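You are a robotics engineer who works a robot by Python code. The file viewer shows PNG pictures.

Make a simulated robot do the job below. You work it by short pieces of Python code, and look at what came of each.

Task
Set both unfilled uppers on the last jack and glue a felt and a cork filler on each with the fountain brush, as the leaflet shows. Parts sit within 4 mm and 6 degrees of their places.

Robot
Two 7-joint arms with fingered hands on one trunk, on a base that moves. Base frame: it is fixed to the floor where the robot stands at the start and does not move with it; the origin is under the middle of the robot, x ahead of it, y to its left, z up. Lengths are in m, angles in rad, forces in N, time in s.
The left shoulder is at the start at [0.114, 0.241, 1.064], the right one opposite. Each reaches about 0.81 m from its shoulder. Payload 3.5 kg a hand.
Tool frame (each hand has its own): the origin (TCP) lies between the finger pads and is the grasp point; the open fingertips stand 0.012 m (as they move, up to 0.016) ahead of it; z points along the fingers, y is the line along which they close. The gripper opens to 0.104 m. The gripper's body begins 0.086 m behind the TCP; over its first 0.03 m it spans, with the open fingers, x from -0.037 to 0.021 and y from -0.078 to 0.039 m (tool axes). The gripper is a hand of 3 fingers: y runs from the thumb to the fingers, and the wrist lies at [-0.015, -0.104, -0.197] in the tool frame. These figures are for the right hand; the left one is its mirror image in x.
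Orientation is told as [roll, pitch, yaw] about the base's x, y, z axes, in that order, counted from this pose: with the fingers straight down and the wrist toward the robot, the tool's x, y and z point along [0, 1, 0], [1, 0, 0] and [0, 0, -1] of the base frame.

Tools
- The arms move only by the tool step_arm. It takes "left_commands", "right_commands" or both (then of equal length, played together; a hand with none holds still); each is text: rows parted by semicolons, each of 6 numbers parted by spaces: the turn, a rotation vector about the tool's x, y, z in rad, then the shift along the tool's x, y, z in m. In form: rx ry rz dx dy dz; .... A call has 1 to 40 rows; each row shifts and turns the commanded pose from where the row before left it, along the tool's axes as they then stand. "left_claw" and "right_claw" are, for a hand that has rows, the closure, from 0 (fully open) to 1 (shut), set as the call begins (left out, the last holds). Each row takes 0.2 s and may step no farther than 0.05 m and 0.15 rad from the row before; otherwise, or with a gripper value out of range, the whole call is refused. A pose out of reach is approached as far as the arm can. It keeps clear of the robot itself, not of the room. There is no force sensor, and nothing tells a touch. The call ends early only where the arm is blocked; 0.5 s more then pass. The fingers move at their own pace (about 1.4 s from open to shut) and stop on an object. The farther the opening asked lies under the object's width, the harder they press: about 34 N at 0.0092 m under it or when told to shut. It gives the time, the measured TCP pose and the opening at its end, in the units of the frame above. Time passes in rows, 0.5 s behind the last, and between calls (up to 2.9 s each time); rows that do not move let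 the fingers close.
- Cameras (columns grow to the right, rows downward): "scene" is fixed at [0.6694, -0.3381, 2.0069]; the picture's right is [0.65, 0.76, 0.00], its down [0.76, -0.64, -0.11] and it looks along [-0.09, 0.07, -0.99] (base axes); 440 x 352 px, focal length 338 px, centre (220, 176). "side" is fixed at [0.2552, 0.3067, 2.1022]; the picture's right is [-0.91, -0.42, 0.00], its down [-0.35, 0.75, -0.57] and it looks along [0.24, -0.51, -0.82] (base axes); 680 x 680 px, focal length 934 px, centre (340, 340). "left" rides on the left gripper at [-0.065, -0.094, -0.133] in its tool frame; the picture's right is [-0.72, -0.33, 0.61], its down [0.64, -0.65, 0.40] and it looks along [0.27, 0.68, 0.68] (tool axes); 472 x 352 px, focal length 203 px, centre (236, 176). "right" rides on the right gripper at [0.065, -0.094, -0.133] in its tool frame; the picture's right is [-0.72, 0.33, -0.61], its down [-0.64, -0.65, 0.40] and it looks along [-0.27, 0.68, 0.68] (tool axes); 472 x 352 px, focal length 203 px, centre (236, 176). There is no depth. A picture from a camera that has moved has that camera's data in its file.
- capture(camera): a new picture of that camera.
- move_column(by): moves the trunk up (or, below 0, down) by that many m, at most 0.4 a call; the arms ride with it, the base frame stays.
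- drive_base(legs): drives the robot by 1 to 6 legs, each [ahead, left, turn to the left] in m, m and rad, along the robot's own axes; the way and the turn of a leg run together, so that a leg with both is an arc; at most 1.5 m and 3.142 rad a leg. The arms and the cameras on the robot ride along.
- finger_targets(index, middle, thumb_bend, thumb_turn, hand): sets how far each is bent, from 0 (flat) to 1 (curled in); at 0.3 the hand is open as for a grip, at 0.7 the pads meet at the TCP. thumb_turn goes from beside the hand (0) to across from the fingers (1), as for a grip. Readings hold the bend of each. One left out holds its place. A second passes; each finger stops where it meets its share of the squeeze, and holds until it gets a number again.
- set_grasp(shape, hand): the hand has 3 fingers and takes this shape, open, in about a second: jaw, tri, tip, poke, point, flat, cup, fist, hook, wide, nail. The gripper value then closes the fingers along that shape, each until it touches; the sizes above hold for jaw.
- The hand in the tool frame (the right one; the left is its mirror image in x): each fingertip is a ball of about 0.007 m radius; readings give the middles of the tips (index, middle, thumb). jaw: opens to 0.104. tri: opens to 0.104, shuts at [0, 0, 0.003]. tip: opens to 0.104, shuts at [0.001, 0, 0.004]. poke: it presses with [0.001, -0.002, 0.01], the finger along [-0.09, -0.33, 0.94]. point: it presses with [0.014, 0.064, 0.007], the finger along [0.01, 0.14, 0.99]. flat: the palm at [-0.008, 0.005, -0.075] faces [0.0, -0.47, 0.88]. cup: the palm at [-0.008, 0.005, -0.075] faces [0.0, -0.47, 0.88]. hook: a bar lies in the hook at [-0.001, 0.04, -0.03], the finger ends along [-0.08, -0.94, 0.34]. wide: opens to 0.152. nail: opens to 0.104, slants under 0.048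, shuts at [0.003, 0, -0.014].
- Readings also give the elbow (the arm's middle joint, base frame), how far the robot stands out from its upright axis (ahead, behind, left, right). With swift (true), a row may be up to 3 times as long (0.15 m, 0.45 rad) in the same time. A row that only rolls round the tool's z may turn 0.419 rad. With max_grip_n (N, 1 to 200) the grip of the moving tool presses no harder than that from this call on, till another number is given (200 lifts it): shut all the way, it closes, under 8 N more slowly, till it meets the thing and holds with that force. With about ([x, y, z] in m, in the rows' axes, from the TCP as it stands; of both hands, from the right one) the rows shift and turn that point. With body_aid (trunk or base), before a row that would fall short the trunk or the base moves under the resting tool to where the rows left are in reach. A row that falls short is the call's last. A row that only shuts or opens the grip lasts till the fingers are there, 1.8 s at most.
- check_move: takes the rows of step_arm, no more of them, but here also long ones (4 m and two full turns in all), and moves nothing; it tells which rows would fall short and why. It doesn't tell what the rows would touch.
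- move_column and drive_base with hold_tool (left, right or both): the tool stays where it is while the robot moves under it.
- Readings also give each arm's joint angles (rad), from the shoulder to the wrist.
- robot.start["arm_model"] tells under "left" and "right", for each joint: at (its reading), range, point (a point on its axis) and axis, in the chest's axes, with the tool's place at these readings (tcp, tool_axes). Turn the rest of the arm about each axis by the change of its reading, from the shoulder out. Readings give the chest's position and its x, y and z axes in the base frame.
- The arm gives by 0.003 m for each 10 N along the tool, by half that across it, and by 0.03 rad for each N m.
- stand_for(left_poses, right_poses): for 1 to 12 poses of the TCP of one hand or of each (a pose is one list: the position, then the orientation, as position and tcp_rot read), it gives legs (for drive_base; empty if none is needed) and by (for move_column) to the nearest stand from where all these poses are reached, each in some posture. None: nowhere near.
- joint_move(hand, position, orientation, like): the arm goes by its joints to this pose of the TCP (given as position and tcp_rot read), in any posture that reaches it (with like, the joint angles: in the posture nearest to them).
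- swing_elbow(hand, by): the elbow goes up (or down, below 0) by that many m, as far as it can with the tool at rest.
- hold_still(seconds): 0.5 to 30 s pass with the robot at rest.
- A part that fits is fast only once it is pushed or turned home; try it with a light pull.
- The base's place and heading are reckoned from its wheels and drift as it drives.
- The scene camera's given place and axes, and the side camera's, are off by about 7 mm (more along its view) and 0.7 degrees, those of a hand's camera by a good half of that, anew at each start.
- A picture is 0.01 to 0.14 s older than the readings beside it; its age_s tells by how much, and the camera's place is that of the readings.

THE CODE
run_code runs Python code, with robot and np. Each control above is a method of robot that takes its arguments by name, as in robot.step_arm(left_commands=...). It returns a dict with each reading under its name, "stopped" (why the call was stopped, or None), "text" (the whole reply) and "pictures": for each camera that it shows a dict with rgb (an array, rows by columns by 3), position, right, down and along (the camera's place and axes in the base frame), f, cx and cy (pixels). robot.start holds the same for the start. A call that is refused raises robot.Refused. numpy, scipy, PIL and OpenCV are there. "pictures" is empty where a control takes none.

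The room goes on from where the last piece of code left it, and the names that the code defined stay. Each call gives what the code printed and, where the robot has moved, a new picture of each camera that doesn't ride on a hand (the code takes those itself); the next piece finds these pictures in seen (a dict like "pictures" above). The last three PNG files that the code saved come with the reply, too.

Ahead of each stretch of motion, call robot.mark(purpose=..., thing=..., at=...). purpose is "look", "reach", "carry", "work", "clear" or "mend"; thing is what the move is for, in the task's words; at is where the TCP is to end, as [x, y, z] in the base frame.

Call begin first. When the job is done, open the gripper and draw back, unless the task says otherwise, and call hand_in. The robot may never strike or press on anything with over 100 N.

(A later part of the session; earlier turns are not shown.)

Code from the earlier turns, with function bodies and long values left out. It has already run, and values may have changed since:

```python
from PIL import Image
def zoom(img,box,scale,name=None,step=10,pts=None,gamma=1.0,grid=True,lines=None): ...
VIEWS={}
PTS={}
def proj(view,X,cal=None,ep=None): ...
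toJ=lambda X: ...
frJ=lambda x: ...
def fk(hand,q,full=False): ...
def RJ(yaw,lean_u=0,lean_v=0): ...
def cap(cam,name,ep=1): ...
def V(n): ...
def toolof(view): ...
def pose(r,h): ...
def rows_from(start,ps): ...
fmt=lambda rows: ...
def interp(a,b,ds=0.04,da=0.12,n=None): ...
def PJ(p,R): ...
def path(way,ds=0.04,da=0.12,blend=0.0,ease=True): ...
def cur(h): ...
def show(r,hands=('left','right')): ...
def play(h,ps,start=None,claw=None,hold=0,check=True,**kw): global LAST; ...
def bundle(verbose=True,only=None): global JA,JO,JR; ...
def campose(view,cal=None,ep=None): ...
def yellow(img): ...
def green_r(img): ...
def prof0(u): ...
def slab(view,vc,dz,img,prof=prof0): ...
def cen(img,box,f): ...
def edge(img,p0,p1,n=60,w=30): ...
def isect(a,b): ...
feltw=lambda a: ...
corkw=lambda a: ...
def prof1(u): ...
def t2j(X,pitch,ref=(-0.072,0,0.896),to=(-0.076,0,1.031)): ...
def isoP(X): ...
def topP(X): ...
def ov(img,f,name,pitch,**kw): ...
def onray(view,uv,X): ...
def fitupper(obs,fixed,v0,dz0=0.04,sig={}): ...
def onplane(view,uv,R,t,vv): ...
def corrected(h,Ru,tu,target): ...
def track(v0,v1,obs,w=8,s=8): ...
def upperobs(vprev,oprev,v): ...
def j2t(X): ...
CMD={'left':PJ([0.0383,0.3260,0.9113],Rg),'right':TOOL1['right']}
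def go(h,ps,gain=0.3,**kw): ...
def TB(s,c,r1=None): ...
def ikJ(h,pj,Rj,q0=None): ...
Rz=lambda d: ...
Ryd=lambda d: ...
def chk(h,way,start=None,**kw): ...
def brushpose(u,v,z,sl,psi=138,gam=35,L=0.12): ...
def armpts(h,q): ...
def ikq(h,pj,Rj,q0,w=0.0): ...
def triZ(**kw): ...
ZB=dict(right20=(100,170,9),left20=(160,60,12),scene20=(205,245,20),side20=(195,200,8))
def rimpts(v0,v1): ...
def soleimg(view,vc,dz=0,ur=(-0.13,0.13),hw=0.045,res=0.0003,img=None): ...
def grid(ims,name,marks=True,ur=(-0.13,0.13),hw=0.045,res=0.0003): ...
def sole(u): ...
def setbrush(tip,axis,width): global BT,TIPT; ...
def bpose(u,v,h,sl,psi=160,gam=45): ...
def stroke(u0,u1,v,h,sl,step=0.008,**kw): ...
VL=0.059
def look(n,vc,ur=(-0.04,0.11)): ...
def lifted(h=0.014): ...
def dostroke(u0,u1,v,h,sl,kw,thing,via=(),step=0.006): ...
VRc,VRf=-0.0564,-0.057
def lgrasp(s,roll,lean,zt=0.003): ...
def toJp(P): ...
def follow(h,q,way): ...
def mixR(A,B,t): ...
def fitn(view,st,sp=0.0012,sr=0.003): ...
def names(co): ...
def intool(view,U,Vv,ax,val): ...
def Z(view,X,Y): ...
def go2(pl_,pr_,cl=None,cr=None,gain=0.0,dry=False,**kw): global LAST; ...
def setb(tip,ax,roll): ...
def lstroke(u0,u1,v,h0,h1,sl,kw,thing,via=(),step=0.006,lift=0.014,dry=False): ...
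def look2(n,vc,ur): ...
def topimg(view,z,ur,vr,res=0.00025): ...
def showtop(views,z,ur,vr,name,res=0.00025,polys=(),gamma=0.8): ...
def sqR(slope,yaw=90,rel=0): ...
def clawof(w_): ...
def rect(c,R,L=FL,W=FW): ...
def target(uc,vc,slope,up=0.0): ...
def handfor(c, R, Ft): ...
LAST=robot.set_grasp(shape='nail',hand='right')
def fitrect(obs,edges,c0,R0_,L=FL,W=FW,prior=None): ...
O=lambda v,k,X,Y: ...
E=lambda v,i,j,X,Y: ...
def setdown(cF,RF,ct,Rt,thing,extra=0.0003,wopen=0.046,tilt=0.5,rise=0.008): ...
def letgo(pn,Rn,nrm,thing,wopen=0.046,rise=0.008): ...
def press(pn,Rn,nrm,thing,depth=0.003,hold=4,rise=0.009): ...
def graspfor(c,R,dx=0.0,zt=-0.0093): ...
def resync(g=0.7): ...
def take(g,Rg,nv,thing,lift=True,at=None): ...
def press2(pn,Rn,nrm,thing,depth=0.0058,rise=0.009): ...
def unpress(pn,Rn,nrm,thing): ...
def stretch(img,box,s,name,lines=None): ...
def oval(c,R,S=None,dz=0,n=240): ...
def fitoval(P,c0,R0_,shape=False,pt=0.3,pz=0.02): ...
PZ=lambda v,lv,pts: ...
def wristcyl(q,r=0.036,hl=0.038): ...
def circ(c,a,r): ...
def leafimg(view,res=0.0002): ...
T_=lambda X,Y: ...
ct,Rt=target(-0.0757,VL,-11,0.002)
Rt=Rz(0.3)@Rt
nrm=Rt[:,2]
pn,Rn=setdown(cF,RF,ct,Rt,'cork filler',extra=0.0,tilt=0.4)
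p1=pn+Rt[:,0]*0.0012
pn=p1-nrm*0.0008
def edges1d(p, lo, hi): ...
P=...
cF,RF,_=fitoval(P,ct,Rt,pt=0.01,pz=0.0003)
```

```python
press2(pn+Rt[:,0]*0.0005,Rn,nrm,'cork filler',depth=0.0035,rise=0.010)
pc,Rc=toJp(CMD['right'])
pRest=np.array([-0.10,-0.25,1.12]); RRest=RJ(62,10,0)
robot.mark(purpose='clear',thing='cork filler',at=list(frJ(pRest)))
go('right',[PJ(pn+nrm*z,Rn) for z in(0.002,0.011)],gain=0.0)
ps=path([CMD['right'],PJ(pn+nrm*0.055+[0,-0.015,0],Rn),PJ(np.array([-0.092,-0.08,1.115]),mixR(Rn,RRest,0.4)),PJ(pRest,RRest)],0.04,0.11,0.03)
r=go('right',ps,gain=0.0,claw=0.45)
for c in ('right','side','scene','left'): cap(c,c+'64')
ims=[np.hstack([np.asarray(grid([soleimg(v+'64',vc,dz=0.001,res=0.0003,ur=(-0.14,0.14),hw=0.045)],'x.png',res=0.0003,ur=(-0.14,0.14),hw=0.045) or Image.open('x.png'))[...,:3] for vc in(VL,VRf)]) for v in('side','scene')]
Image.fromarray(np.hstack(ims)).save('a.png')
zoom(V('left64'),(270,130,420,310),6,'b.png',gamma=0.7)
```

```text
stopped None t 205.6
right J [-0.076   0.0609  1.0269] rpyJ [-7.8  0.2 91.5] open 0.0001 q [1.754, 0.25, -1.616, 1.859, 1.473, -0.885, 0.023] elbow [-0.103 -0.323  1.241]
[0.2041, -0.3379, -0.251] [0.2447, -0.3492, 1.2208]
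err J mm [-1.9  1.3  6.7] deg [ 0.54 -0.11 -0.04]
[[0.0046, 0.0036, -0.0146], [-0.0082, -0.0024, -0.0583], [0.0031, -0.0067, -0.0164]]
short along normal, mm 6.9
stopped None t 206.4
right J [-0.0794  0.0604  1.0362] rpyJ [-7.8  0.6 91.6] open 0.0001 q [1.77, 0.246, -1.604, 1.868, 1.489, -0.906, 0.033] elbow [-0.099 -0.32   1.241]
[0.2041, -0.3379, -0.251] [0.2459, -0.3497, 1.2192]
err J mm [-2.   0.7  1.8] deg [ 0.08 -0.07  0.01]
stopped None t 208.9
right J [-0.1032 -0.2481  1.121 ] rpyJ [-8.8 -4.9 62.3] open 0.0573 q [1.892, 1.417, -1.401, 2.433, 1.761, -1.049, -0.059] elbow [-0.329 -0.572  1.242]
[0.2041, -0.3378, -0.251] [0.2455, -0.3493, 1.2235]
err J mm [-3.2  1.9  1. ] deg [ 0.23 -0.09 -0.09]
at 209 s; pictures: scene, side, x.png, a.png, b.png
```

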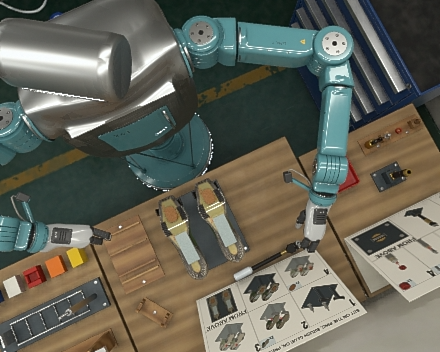

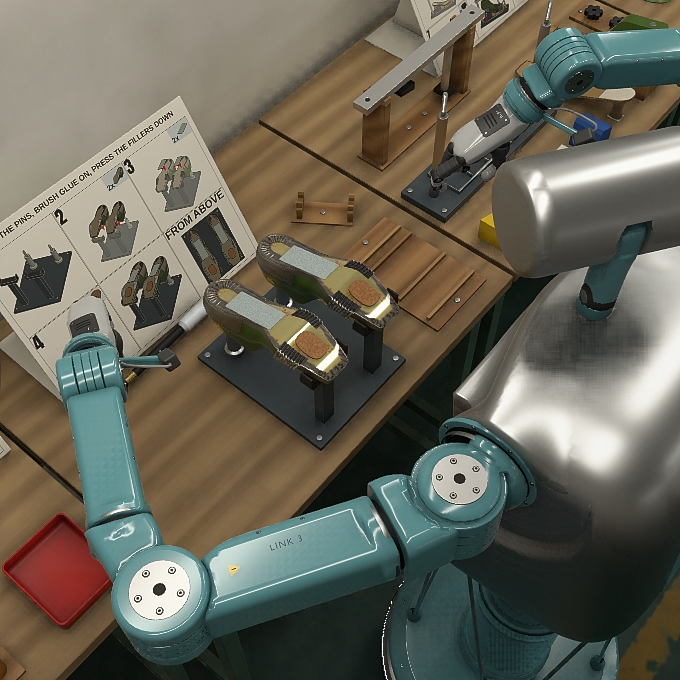

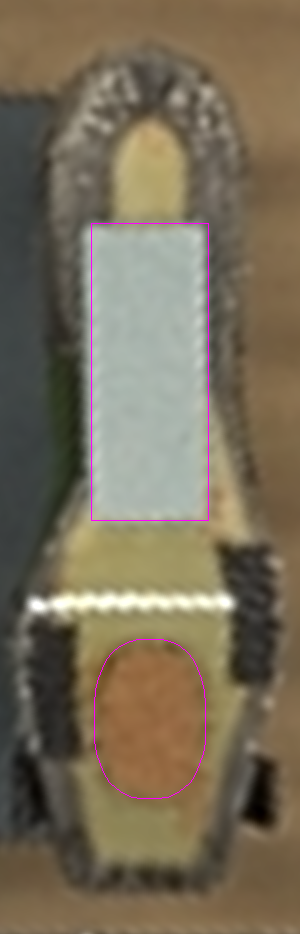

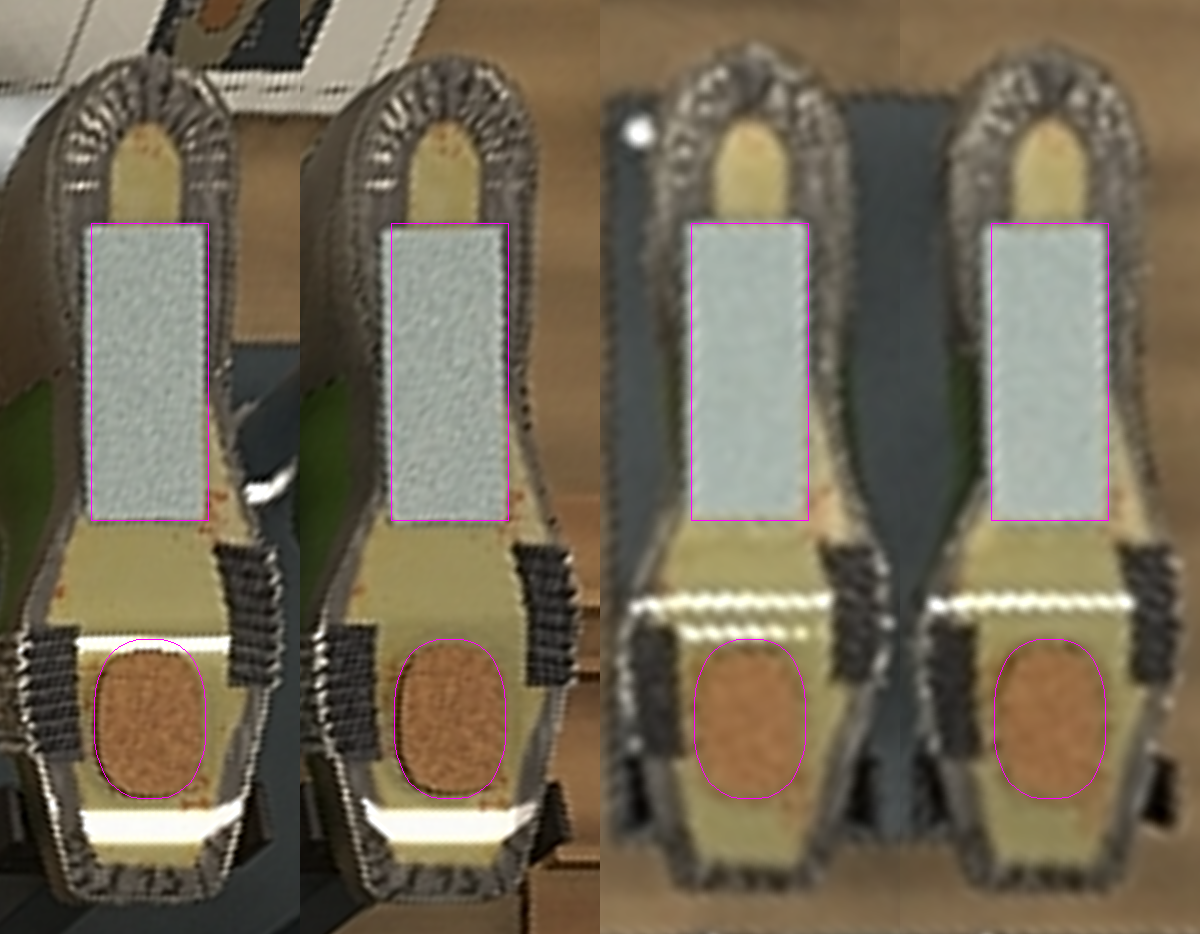

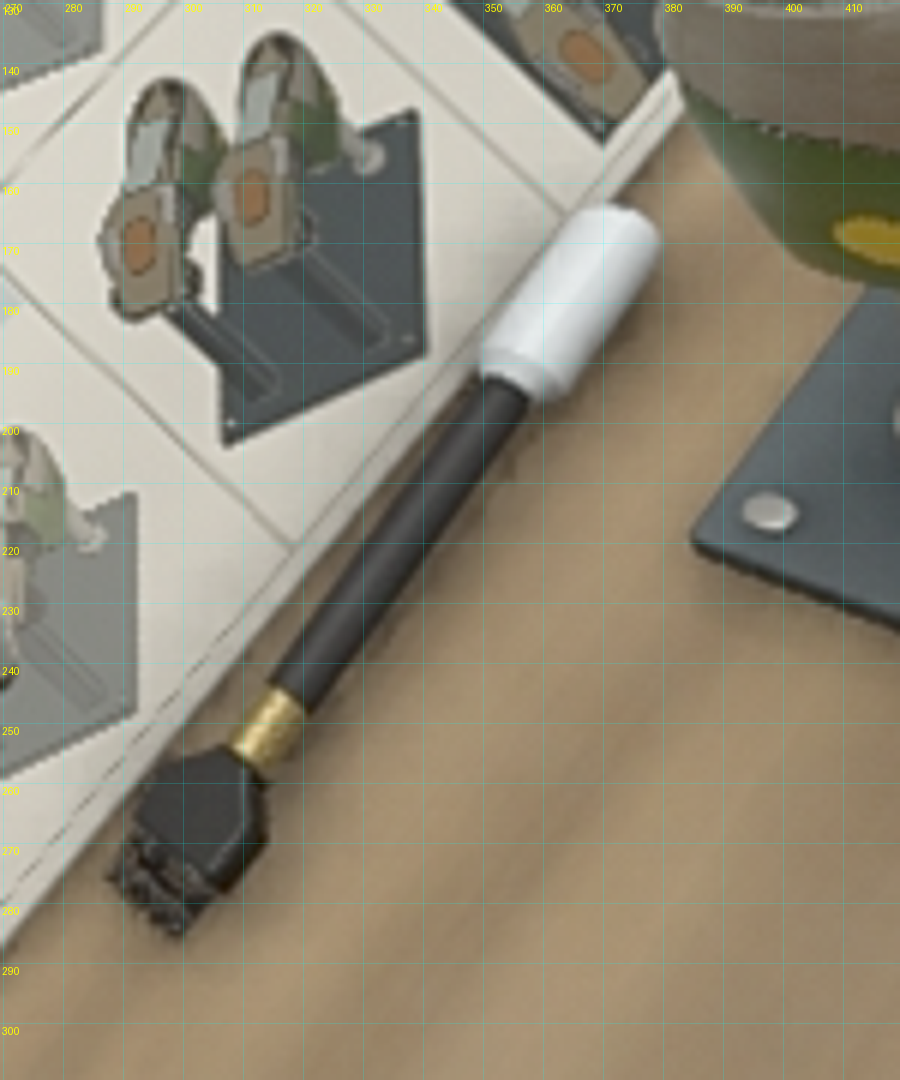

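```python
import inspect
a=cap('side','side65'); b=cap('scene','scene65'); c=cap('left','left65')
Image.fromarray(a).resize((1020,1020),Image.BICUBIC).save('a.png')
Image.fromarray(b).resize((1320,1056),Image.BICUBIC).save('b.png')
Image.fromarray(c).resize((1180,880),Image.BICUBIC).save('c.png')
print(toJp(cur('left'))); print(toJp(cur('right')))
print({k:v for k,v in LAST.items() if k not in('pictures','text')})
```

```text
(array([0.1239159 , 0.23945635, 1.0588    ]), array([[ 0.41737833,  0.88527789,  0.20513015],
       [ 0.89585635, -0.3629785 , -0.25629674],
       [-0.152436  ,  0.29073985, -0.94458118]]))
(array([-0.10317614, -0.2480972 ,  1.121     ]), array([[-0.86857814,  0.46352229,  0.17526866],
       [ 0.47139846,  0.8819123 ,  0.00376783],
       [-0.15282512,  0.08589403, -0.98451343]]))
{'stopped': None, 'time': 208.9, 'left_position': [0.8433, -0.2197, 1.0588], 'left_tcp_rot': [-0.16, -0.295, -0.645], 'left_opening': 0.0316, 'left_shape': 'jaw', 'left_bend': [0.58, 0.58, 0.58, 1.0], 'left_fingertips': [[-0.0061, 0.0217, 0.0043], [0.0104, 0.0231, 0.0043], [-0.0002, -0.0239, 0.0029]], 'left_joint angles': [1.656, 1.145, -1.56, 1.716, 1.524, -0.606, 0.23], 'left_elbow': [0.5347, 0.0954, 1.2168], 'right_position': [0.5002, -0.6339, 1.121], 'right_tcp_rot': [-0.154, -0.086, 0.831], 'right_opening': 0.0573, 'right_shape': 'nail', 'right_bend': [0.52, 0.93, 0.38, 1.0], 'right_fingertips': [[-0.0003, 0.036, -0.0068], [-0.0089, -0.0043, -0.0472], [0.0003, -0.0362, -0.0081]], 'right_joint angles': [1.892, 1.417, -1.401, 2.433, 1.761, -1.049, -0.059], 'right_elbow': [0.1997, -0.8905, 1.242], "right joints allow a turn about the tool's z of": [0.175, -3.491], 'trunk travel left (down, up)': [-0.314, 0.44], 'robot x, y, heading': [0.2041, -0.3378, -0.251], 'stands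 out': [0.644, 0.24, 0.567, 0.599], 'chest position': [0.2455, -0.3493, 1.2235], 'chest axes': [[0.9618, -0.2488, -0.1142], [0.2504, 0.9681, 0.0], [0.1106, -0.0286, 0.9935]]}
at 209 s; pictures: a.png, b.png, c.png
```

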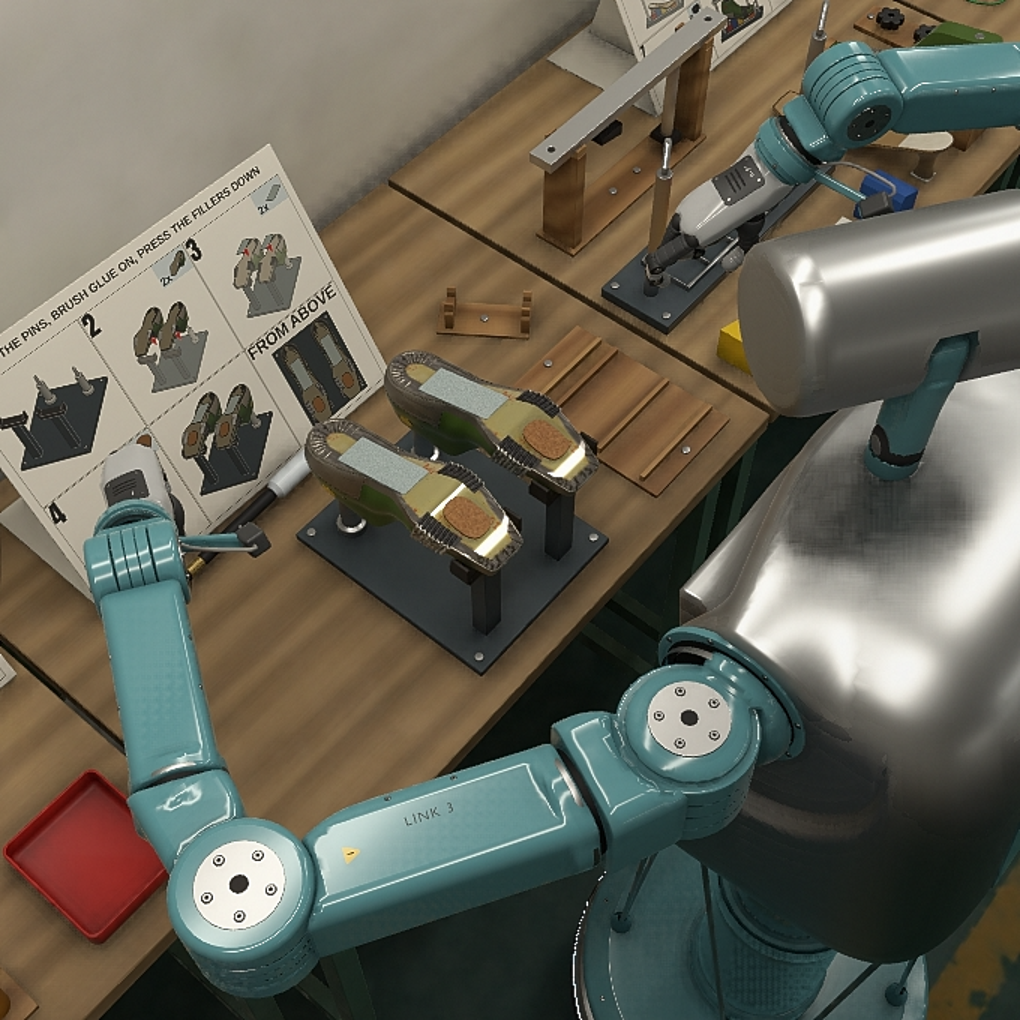

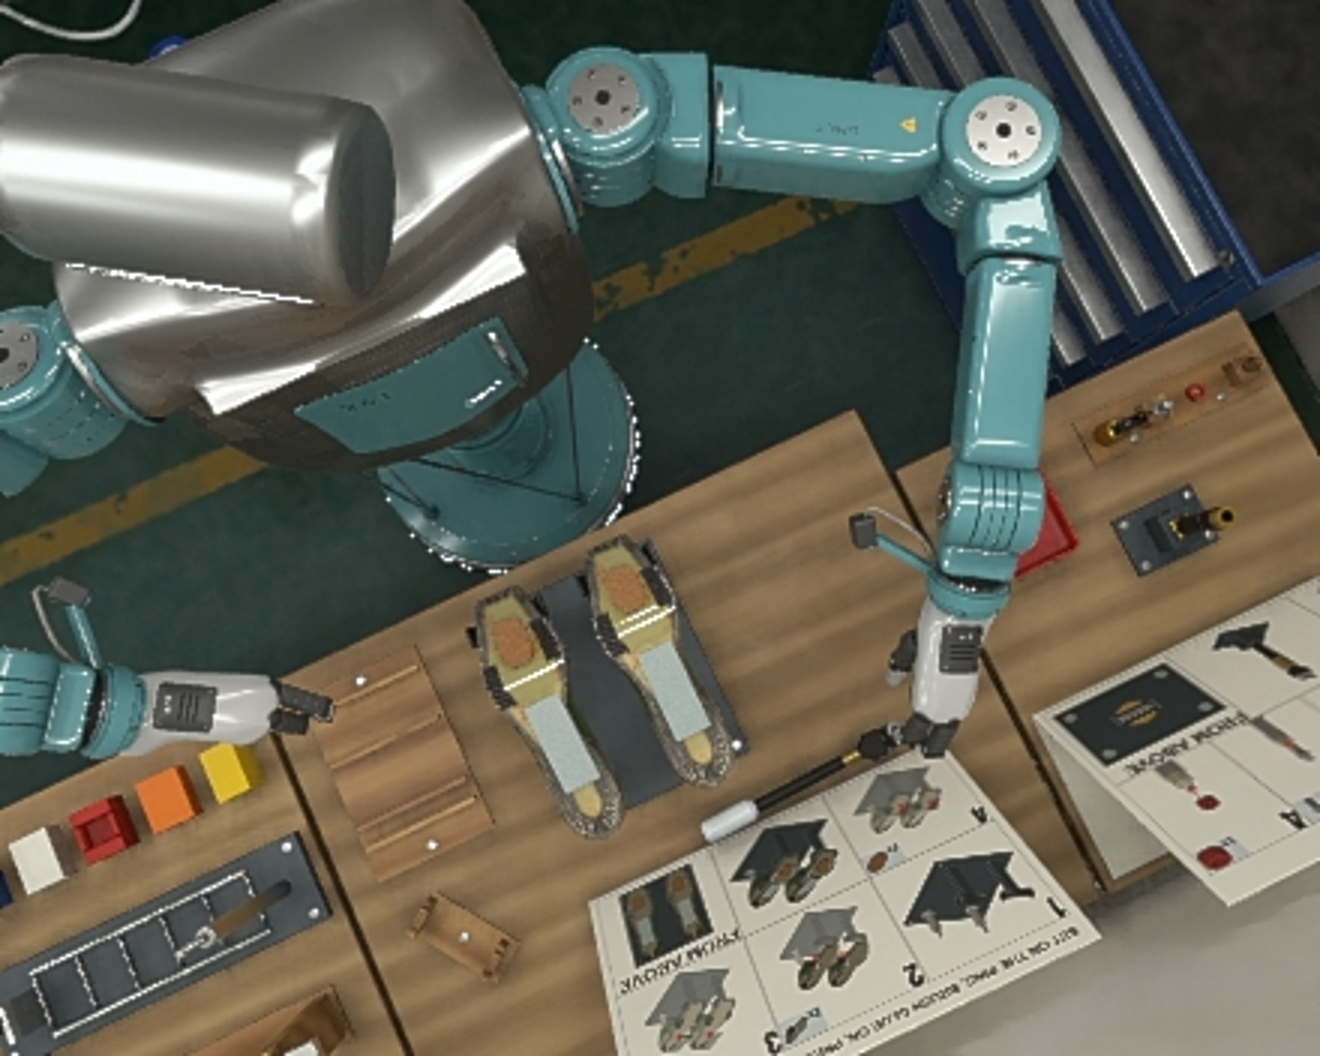

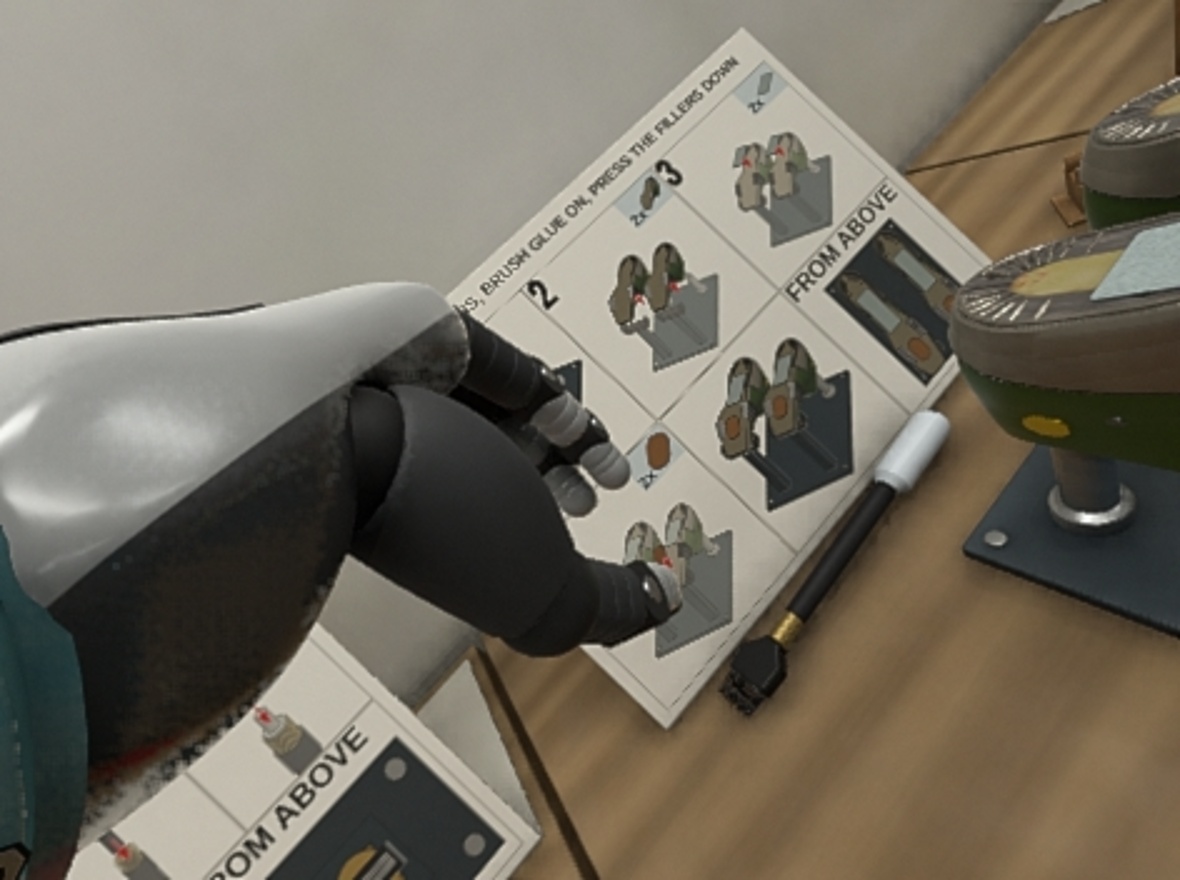

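```python
showtop(['scene65'],1.02,(-0.16,0.16),(-0.02,0.16),'a.png',res=0.0004)
qL=np.array(LAST['left_joint angles'])
cc=np.array(LAST['chest position']); Cc=np.array(LAST['chest axes']).T
print(toJ(cc+Cc@fk('left',qL)[0]) if True else '')
for lean in (20,25,30):
  for yaw,lv in ((2,0),(0,-4)):
    R=RJ(yaw,lean,lv); M=np.array([0.184,0.183,0.862]); T=M+0.0145*R[:,2]
    H=T-0.05*np.array([np.sin(np.radians(27)),0,-np.cos(np.radians(27))])
    o=follow('left',qL,[toJp(cur('left')),(H,R),(T,R),(T+[-0.04,0.09,0.008],R)])
    print(lean,yaw,lv,o[1],o[2]); print(armpts('left',o[1][0]).round(3))
```

```text
[0.12408356 0.2389969  1.05893097]
20 2 0 (array([ 0.86,  0.57, -1.  ,  1.4 ,  0.09, -0.81,  1.06]), np.float64(0.0), np.float64(0.97)) (array([ 0.72,  0.83, -0.88,  1.58,  0.2 , -0.72,  1.  ]), np.float64(0.0), np.float64(0.93))
[[-0.21   0.346  1.036]
 [-0.094  0.272  1.017]
 [ 0.023  0.197  0.998]
 [ 0.105  0.184  0.934]
 [ 0.189  0.186  0.848]
 [ 0.058  0.117  0.942]]
20 0 -4 (array([ 0.85,  0.59, -0.99,  1.4 ,  0.15, -0.73,  1.04]), np.float64(0.0), np.float64(0.99)) (array([ 0.72,  0.85, -0.88,  1.56,  0.28, -0.64,  0.97]), np.float64(0.0), np.float64(0.95))
[[-0.214  0.352  1.036]
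 [-0.096  0.279  1.016]
 [ 0.022  0.207  0.996]
 [ 0.103  0.187  0.934]
 [ 0.188  0.181  0.848]
 [ 0.054  0.123  0.945]]
25 2 0 (array([ 0.79,  0.56, -0.95,  1.42, -0.07, -0.76,  1.13]), np.float64(0.0), np.float64(0.96)) (array([ 0.64,  0.81, -0.82,  1.6 ,  0.04, -0.66,  1.08]), np.float64(0.0), np.float64(0.92))
[[-0.222  0.344  1.023]
 [-0.105  0.27   1.003]
 [ 0.012  0.195  0.983]
 [ 0.098  0.182  0.927]
 [ 0.19   0.184  0.849]
 [ 0.051  0.116  0.93 ]]
25 0 -4 (array([ 0.78,  0.57, -0.93,  1.41, -0.02, -0.69,  1.12]), np.float64(0.0), np.float64(0.98)) (array([ 0.63,  0.83, -0.81,  1.58,  0.1 , -0.58,  1.06]), np.float64(0.0), np.float64(0.94))
[[-0.225  0.347  1.022]
 [-0.106  0.276  1.002]
 [ 0.013  0.205  0.982]
 [ 0.099  0.186  0.927]
 [ 0.191  0.181  0.848]
 [ 0.05   0.121  0.934]]
30 2 0 (array([ 0.72,  0.54, -0.9 ,  1.42, -0.24, -0.71,  1.21]), np.float64(0.0), np.float64(0.94)) (array([ 0.55,  0.78, -0.75,  1.6 , -0.14, -0.6 ,  1.16]), np.float64(0.0), np.float64(0.92))
[[-2.340e-01  3.400e-01  1.009e+00]
 [-1.170e-01  2.670e-01  9.870e-01]
 [ 1.000e-03  1.940e-01  9.660e-01]
 [ 9.200e-02  1.820e-01  9.170e-01]
 [ 1.900e-01  1.840e-01  8.460e-01]
 [ 4.400e-02  1.150e-01  9.160e-01]]
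30 0 -4 (array([ 0.7 ,  0.55, -0.86,  1.42, -0.2 , -0.63,  1.19]), np.float64(0.0), np.float64(0.95)) (array([ 0.54,  0.79, -0.72,  1.58, -0.08, -0.53,  1.14]), np.float64(0.0), np.float64(0.93))
[[-2.390e-01  3.430e-01  1.008e+00]
 [-1.190e-01  2.740e-01  9.870e-01]
 [ 1.000e-03  2.050e-01  9.660e-01]
 [ 9.200e-02  1.860e-01  9.190e-01]
 [ 1.910e-01  1.810e-01  8.490e-01]
 [ 4.200e-02  1.220e-01  9.210e-01]]
at 209 s; pictures: a.png
```

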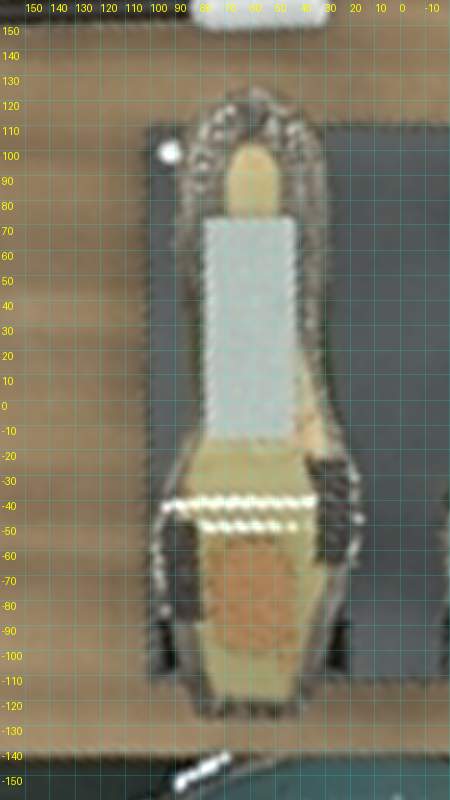

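```python
Rb1=RJ(0,24,-4); Mb=np.array([0.184,0.183,0.862]); Tb=Mb+0.0145*Rb1[:,2]
app=np.array([np.sin(np.radians(27)),0,-np.cos(np.radians(27))])
Hb=Tb-0.04*app+np.array([-0.006,0,0])
robot.mark(purpose='mend',thing='fountain brush (fallen): reach its handle',at=list(frJ(Tb)))
r=robot.set_grasp(shape='nail',hand='left'); LAST=r
CMD['left']=cur('left')
ps=path([CMD['left'],PJ(np.array([0.135,0.215,0.965]),mixR(toJp(cur('left'))[1],Rb1,0.6)),PJ(Hb,Rb1)],ds=0.035,da=0.1,blend=0.04)
r=go('left',ps,gain=0.0,claw=clawof(0.021))
print(r['stopped'],toJp(cur('left'))[0],Hb,r['left_opening'],r['left_fingertips'])
c=cap('left','left66'); a=cap('side','side66'); b=cap('scene','scene66')
Image.fromarray(c).resize((1180,880),Image.BICUBIC).save('c.png')
zoom(a,(20,230,280,470),4,'a.png',step=20)
```

```text
stopped None t 211.9
left J [0.165  0.1839 0.8847] rpyJ [ -4.4 -23.8   2.1] open 0.0245 q [1.121, 0.784, -1.424, 1.642, 0.068, -0.826, 1.485] elbow [-0.201  0.395  1.094]
[0.2041, -0.3378, -0.251] [0.2459, -0.3482, 1.2202]
err J mm [-0.7  1.8  0.3] deg [-0.04  0.16  0.26]
None [0.16502843 0.18385158 0.8847    ] [0.16573806 0.18207598 0.88442612] 0.0245 [[-0.0017, 0.0177, -0.0141], [0.0091, -0.004, -0.0471], [-0.0024, -0.0204, -0.0145]]
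at 212 s; pictures: scene, side, c.png, a.png
```

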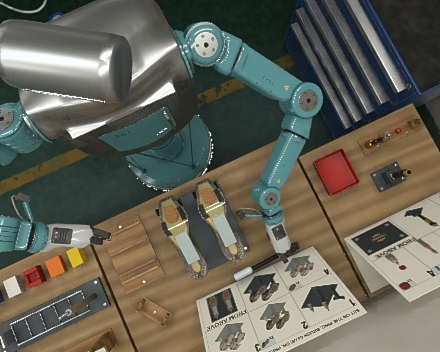

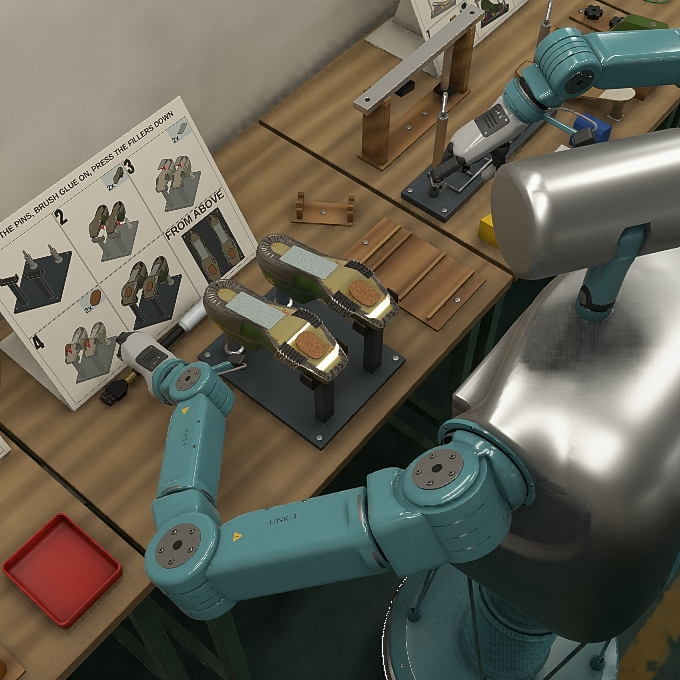

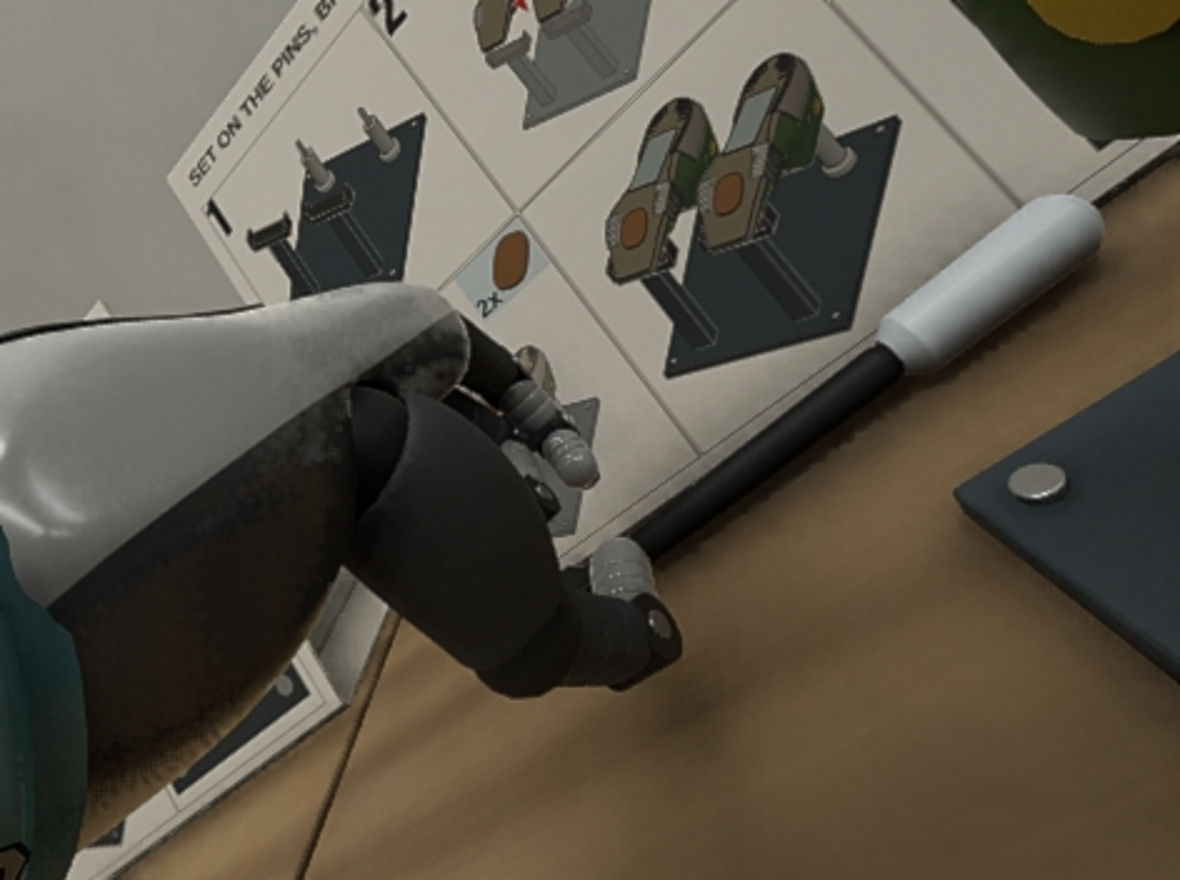

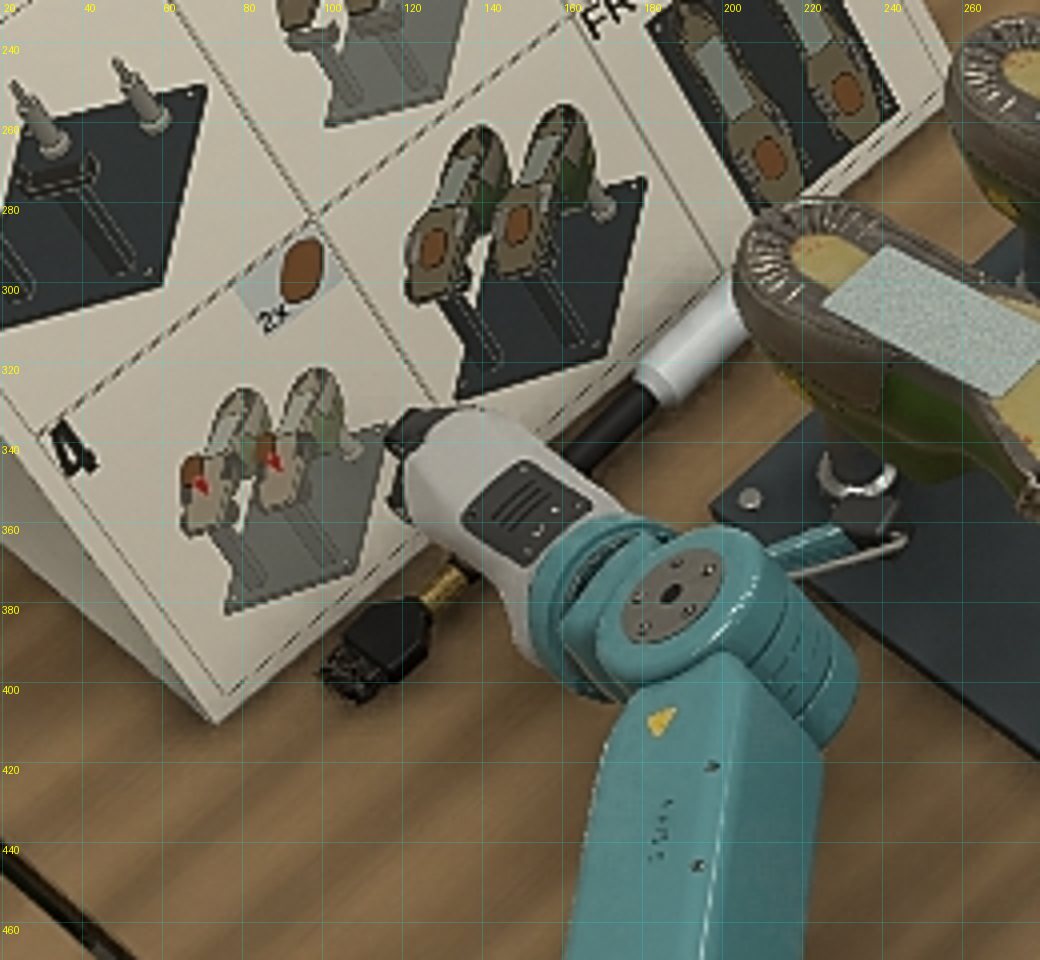

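```python
c=cap('left','left66')
tp,tR=toolof('left66')
tips=np.array(LAST['left_fingertips']); print(tips)
rod=np.array([[0.184,0.191,0.858],[0.186,0.0855,0.860],[0.187,0.022,0.861]])
foot=np.array([[0.203,0.02,0.852],[0.207,0.30,0.852]])
P=lambda X:proj('left66',X)-0.5
zoom(c,(170,110,400,290),5,'c.png',gamma=0.7,pts=list(P(tp+tips@tR.T)),lines=[P(np.array([frJ(x) for x in rod])),P(np.array([frJ(x) for x in foot]))])
zoom(c,(175,115,275,215),10,'b.png',gamma=0.6,pts=list(P(tp+tips@tR.T)))
```

```text
[[-0.0017  0.0177 -0.0141]
 [ 0.0091 -0.004  -0.0471]
 [-0.0024 -0.0204 -0.0145]]
at 212 s; pictures: c.png, b.png
```

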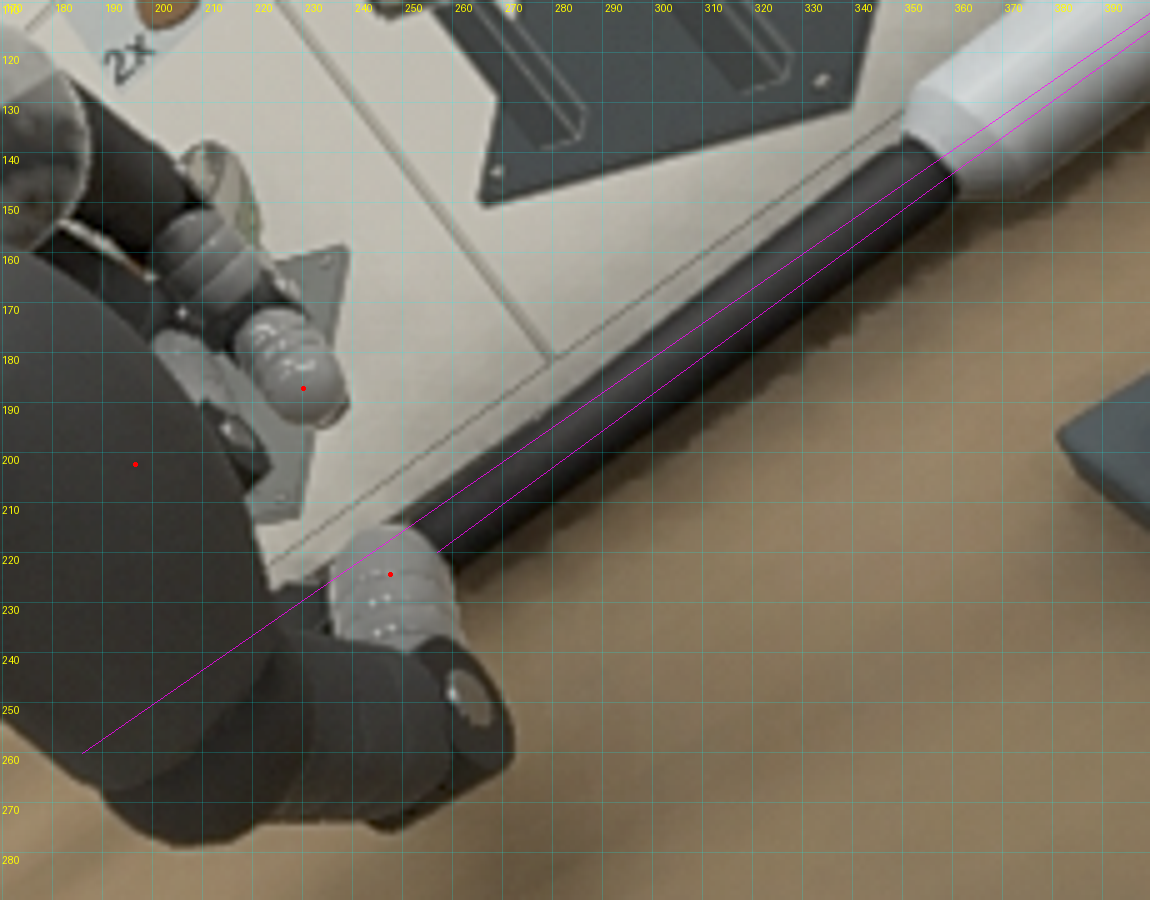

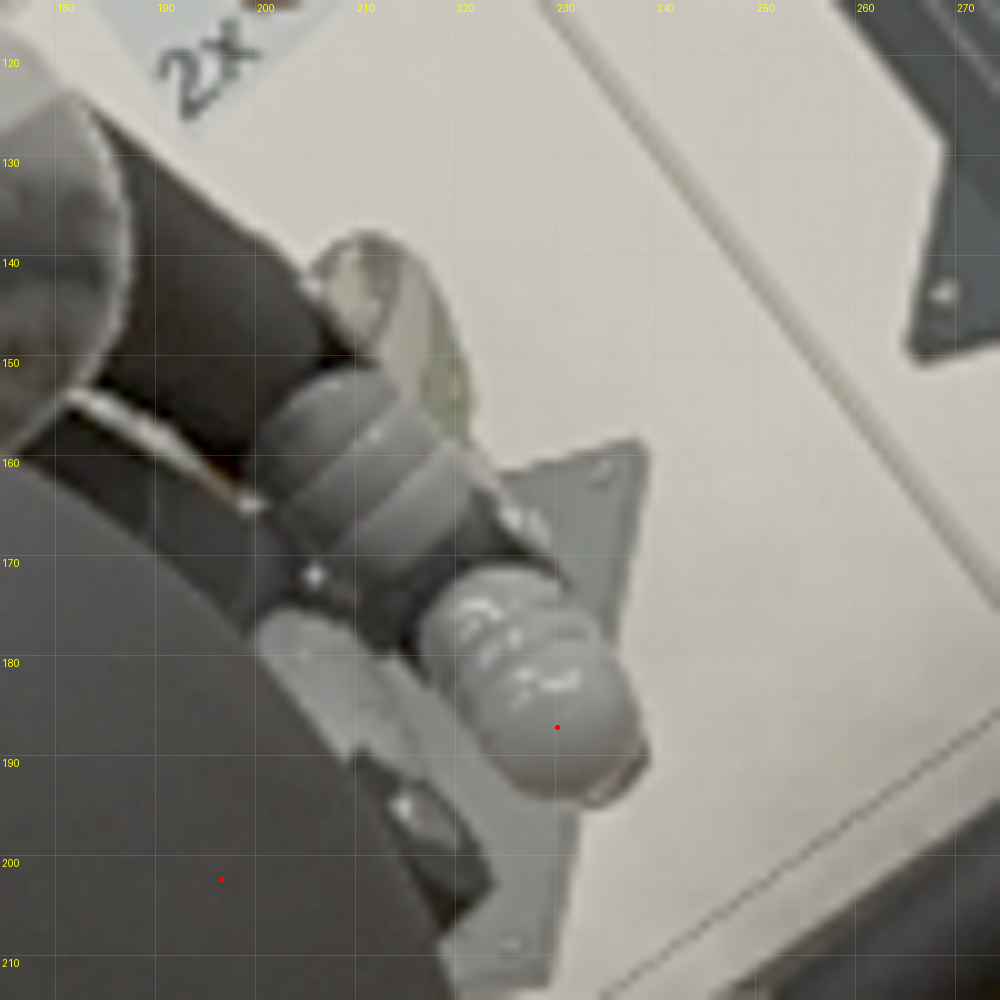

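```python
dip=intool('left66',226.5,166.5,0,-0.011); pip=intool('left66',206.5,143.5,0,-0.013); tip=tips[0]
tIP=intool('left66',264,249.5,0,-0.011)
print(dip.round(4),pip.round(4),tIP.round(4))
def clr(X,r): # clearance to leaflet face
    u0=0.2045+0.0143*(X[1]-0.125)
    return ((u0+0.56*(X[2]-0.852))-X[0])*np.cos(np.arctan(0.56))-r
for lean in (20,24,28):
  R=RJ(0,lean,-4)
  for du in (0,-0.003):
    M=np.array([0.184+du,0.183,0.862]); T=M+0.0145*R[:,2]
    f=lambda t:T+R@np.array([-0.002,t[1],t[2]])
    print(lean,du,'tip',round(clr(f(tip),0.007)*1000,1),'dip',round(clr(f(dip),0.009)*1000,1),'pip',round(clr(f(pip),0.010)*1000,1),
      'thumb ball z',(f(tips[2])[2]-0.007-0.849).round(4),'thumb nail',(f(tips[2]+[0,0.004,0.008])[2]-0.849).round(4),'thumb IP',(f(tIP)[2]-0.010-0.849).round(4),'index nail',f(tip+[0,-0.0065,0.0065]).round(4))
```

```text
[-0.011   0.0289 -0.0243] [-0.013   0.0418 -0.0447] [-0.011  -0.0467 -0.0271]
20 0 tip 4.7 dip 3.1 pip 9.1 thumb ball z -0.0008 thumb nail 0.0 thumb IP -0.001 index nail [0.1969 0.1808 0.8595]
20 -0.003 tip 7.3 dip 5.8 pip 11.7 thumb ball z -0.0008 thumb nail 0.0 thumb IP -0.001 index nail [0.1939 0.1808 0.8595]
24 0 tip 5.6 dip 5.1 pip 12.7 thumb ball z -0.0021 thumb nail -0.0008 thumb IP -0.0043 index nail [0.197  0.1809 0.8604]
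24 -0.003 tip 8.2 dip 7.8 pip 15.3 thumb ball z -0.0021 thumb nail -0.0008 thumb IP -0.0043 index nail [0.194  0.1809 0.8604]
28 0 tip 6.6 dip 7.2 pip 16.3 thumb ball z -0.0034 thumb nail -0.0016 thumb IP -0.0076 index nail [0.1971 0.1809 0.8613]
28 -0.003 tip 9.2 dip 9.8 pip 18.9 thumb ball z -0.0034 thumb nail -0.0016 thumb IP -0.0076 index nail [0.1941 0.1809 0.8613]
at 212 s; pictures: none, as the robot has not moved
```

```python
Rb1=RJ(0,17,-4); Mb=np.array([0.182,0.182,0.8628]); Tb=Mb+0.0145*Rb1[:,2]
robot.mark(purpose='mend',thing='fountain brush (fallen): pinch its handle',at=list(frJ(Tb)))
ps=path([CMD['left'],PJ(Tb+np.array([-0.006,0,0.014]),Rb1),PJ(Tb,Rb1)],ds=0.012,da=0.06,blend=0.006)
r=go('left',ps,gain=0.0)
print(Tb)
c=cap('left','left67')
tp,tR=toolof('left67'); tips=np.array(LAST['left_fingertips']); P=lambda X:proj('left67',X)-0.5
zoom(c,(170,110,400,290),5,'c.png',gamma=0.7,pts=list(P(tp+tips@tR.T)),lines=[P(np.array([frJ(x) for x in rod]))])
```

```text
stopped None t 213.2
left J [0.1849 0.1826 0.8511] rpyJ [ -3.9 -17.    1.4] open 0.0205 q [1.169, 0.677, -1.466, 1.414, 0.267, -0.728, 1.347] elbow [-0.183  0.371  1.093]
[0.2041, -0.3378, -0.251] [0.2454, -0.3482, 1.2202]
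err J mm [-1.4  1.6  2.1] deg [ 0.27 -0.05  0.23]
[0.18623939 0.18103273 0.84896736]
at 213 s; pictures: scene, side, c.png
```

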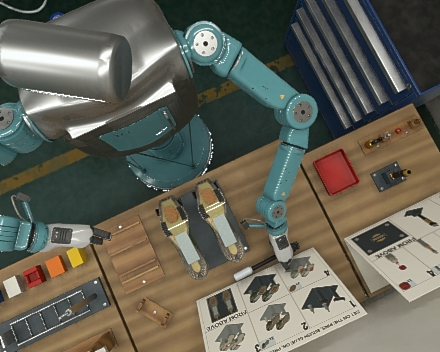

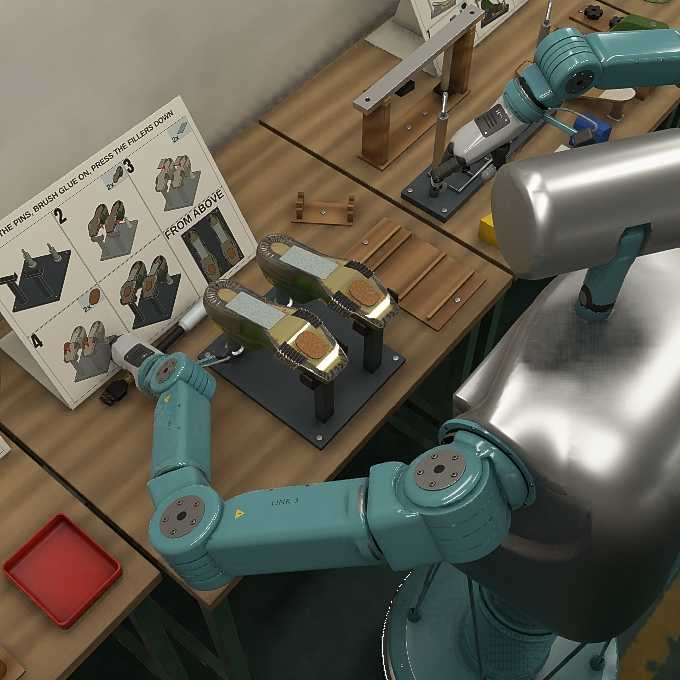

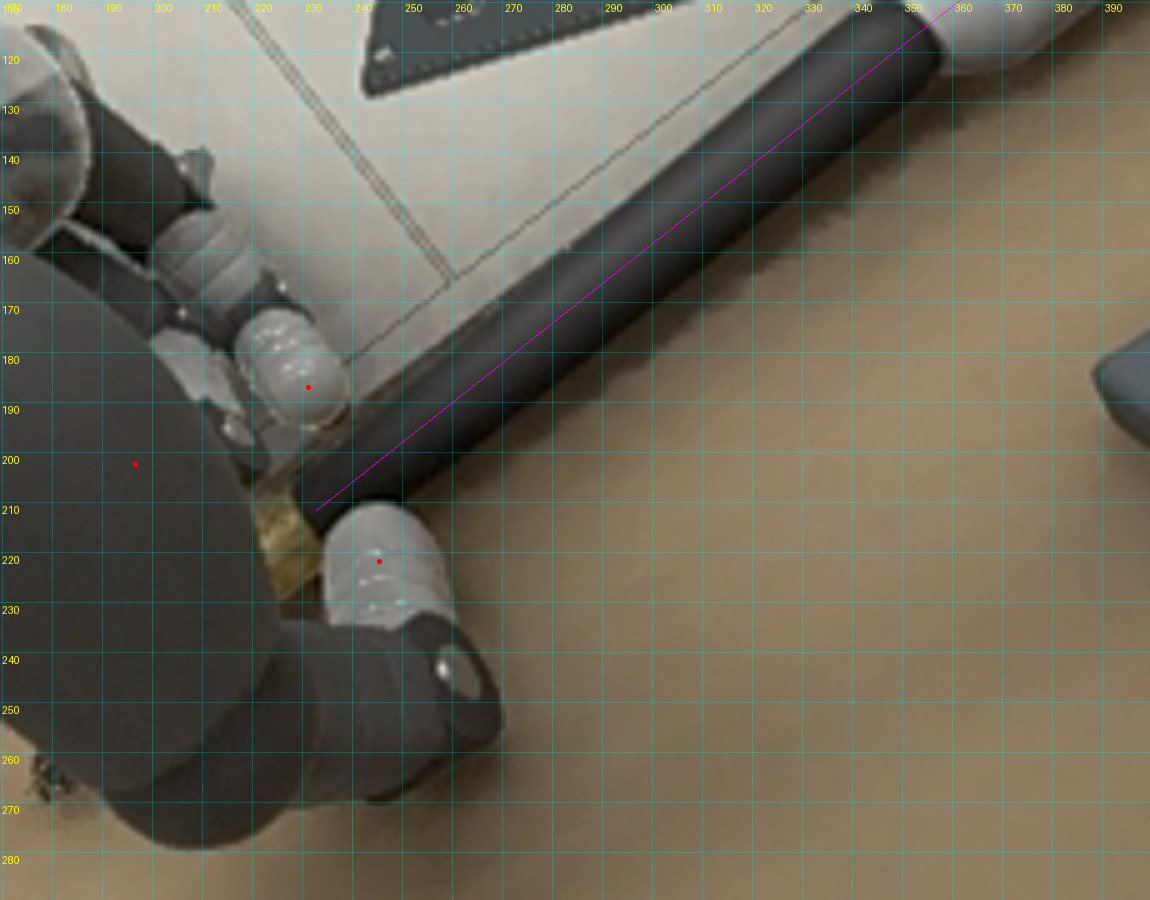

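```python
a=cap('side','side67')
A=VIEWS['side66']['pic']['rgb'].astype(float); B=a.astype(float)
d=np.abs(A-B).mean(2)
Image.fromarray(np.clip(d*5,0,255).astype(np.uint8)).crop((0,80,400,480)).resize((1000,1000)).save('a.png')
print(LAST['left_fingertips'],LAST['left_bend'])
for X in rod[:2]: print(((frJ(X)-tp)@tR).round(4))
for t in tips: print(toJ(tp+tR@t).round(4))
```

```text
[[-0.0027, 0.017, -0.0142], [0.0091, -0.004, -0.0471], [-0.0018, -0.0179, -0.015]] [0.72, 0.93, 0.5, 1.0]
[ 0.0084  0.002  -0.0072]
[-0.097   0.0023 -0.0021]
[0.1963 0.1806 0.8698]
[0.1666 0.194  0.8943]
[0.1627 0.1809 0.8603]
at 213 s; pictures: a.png
```

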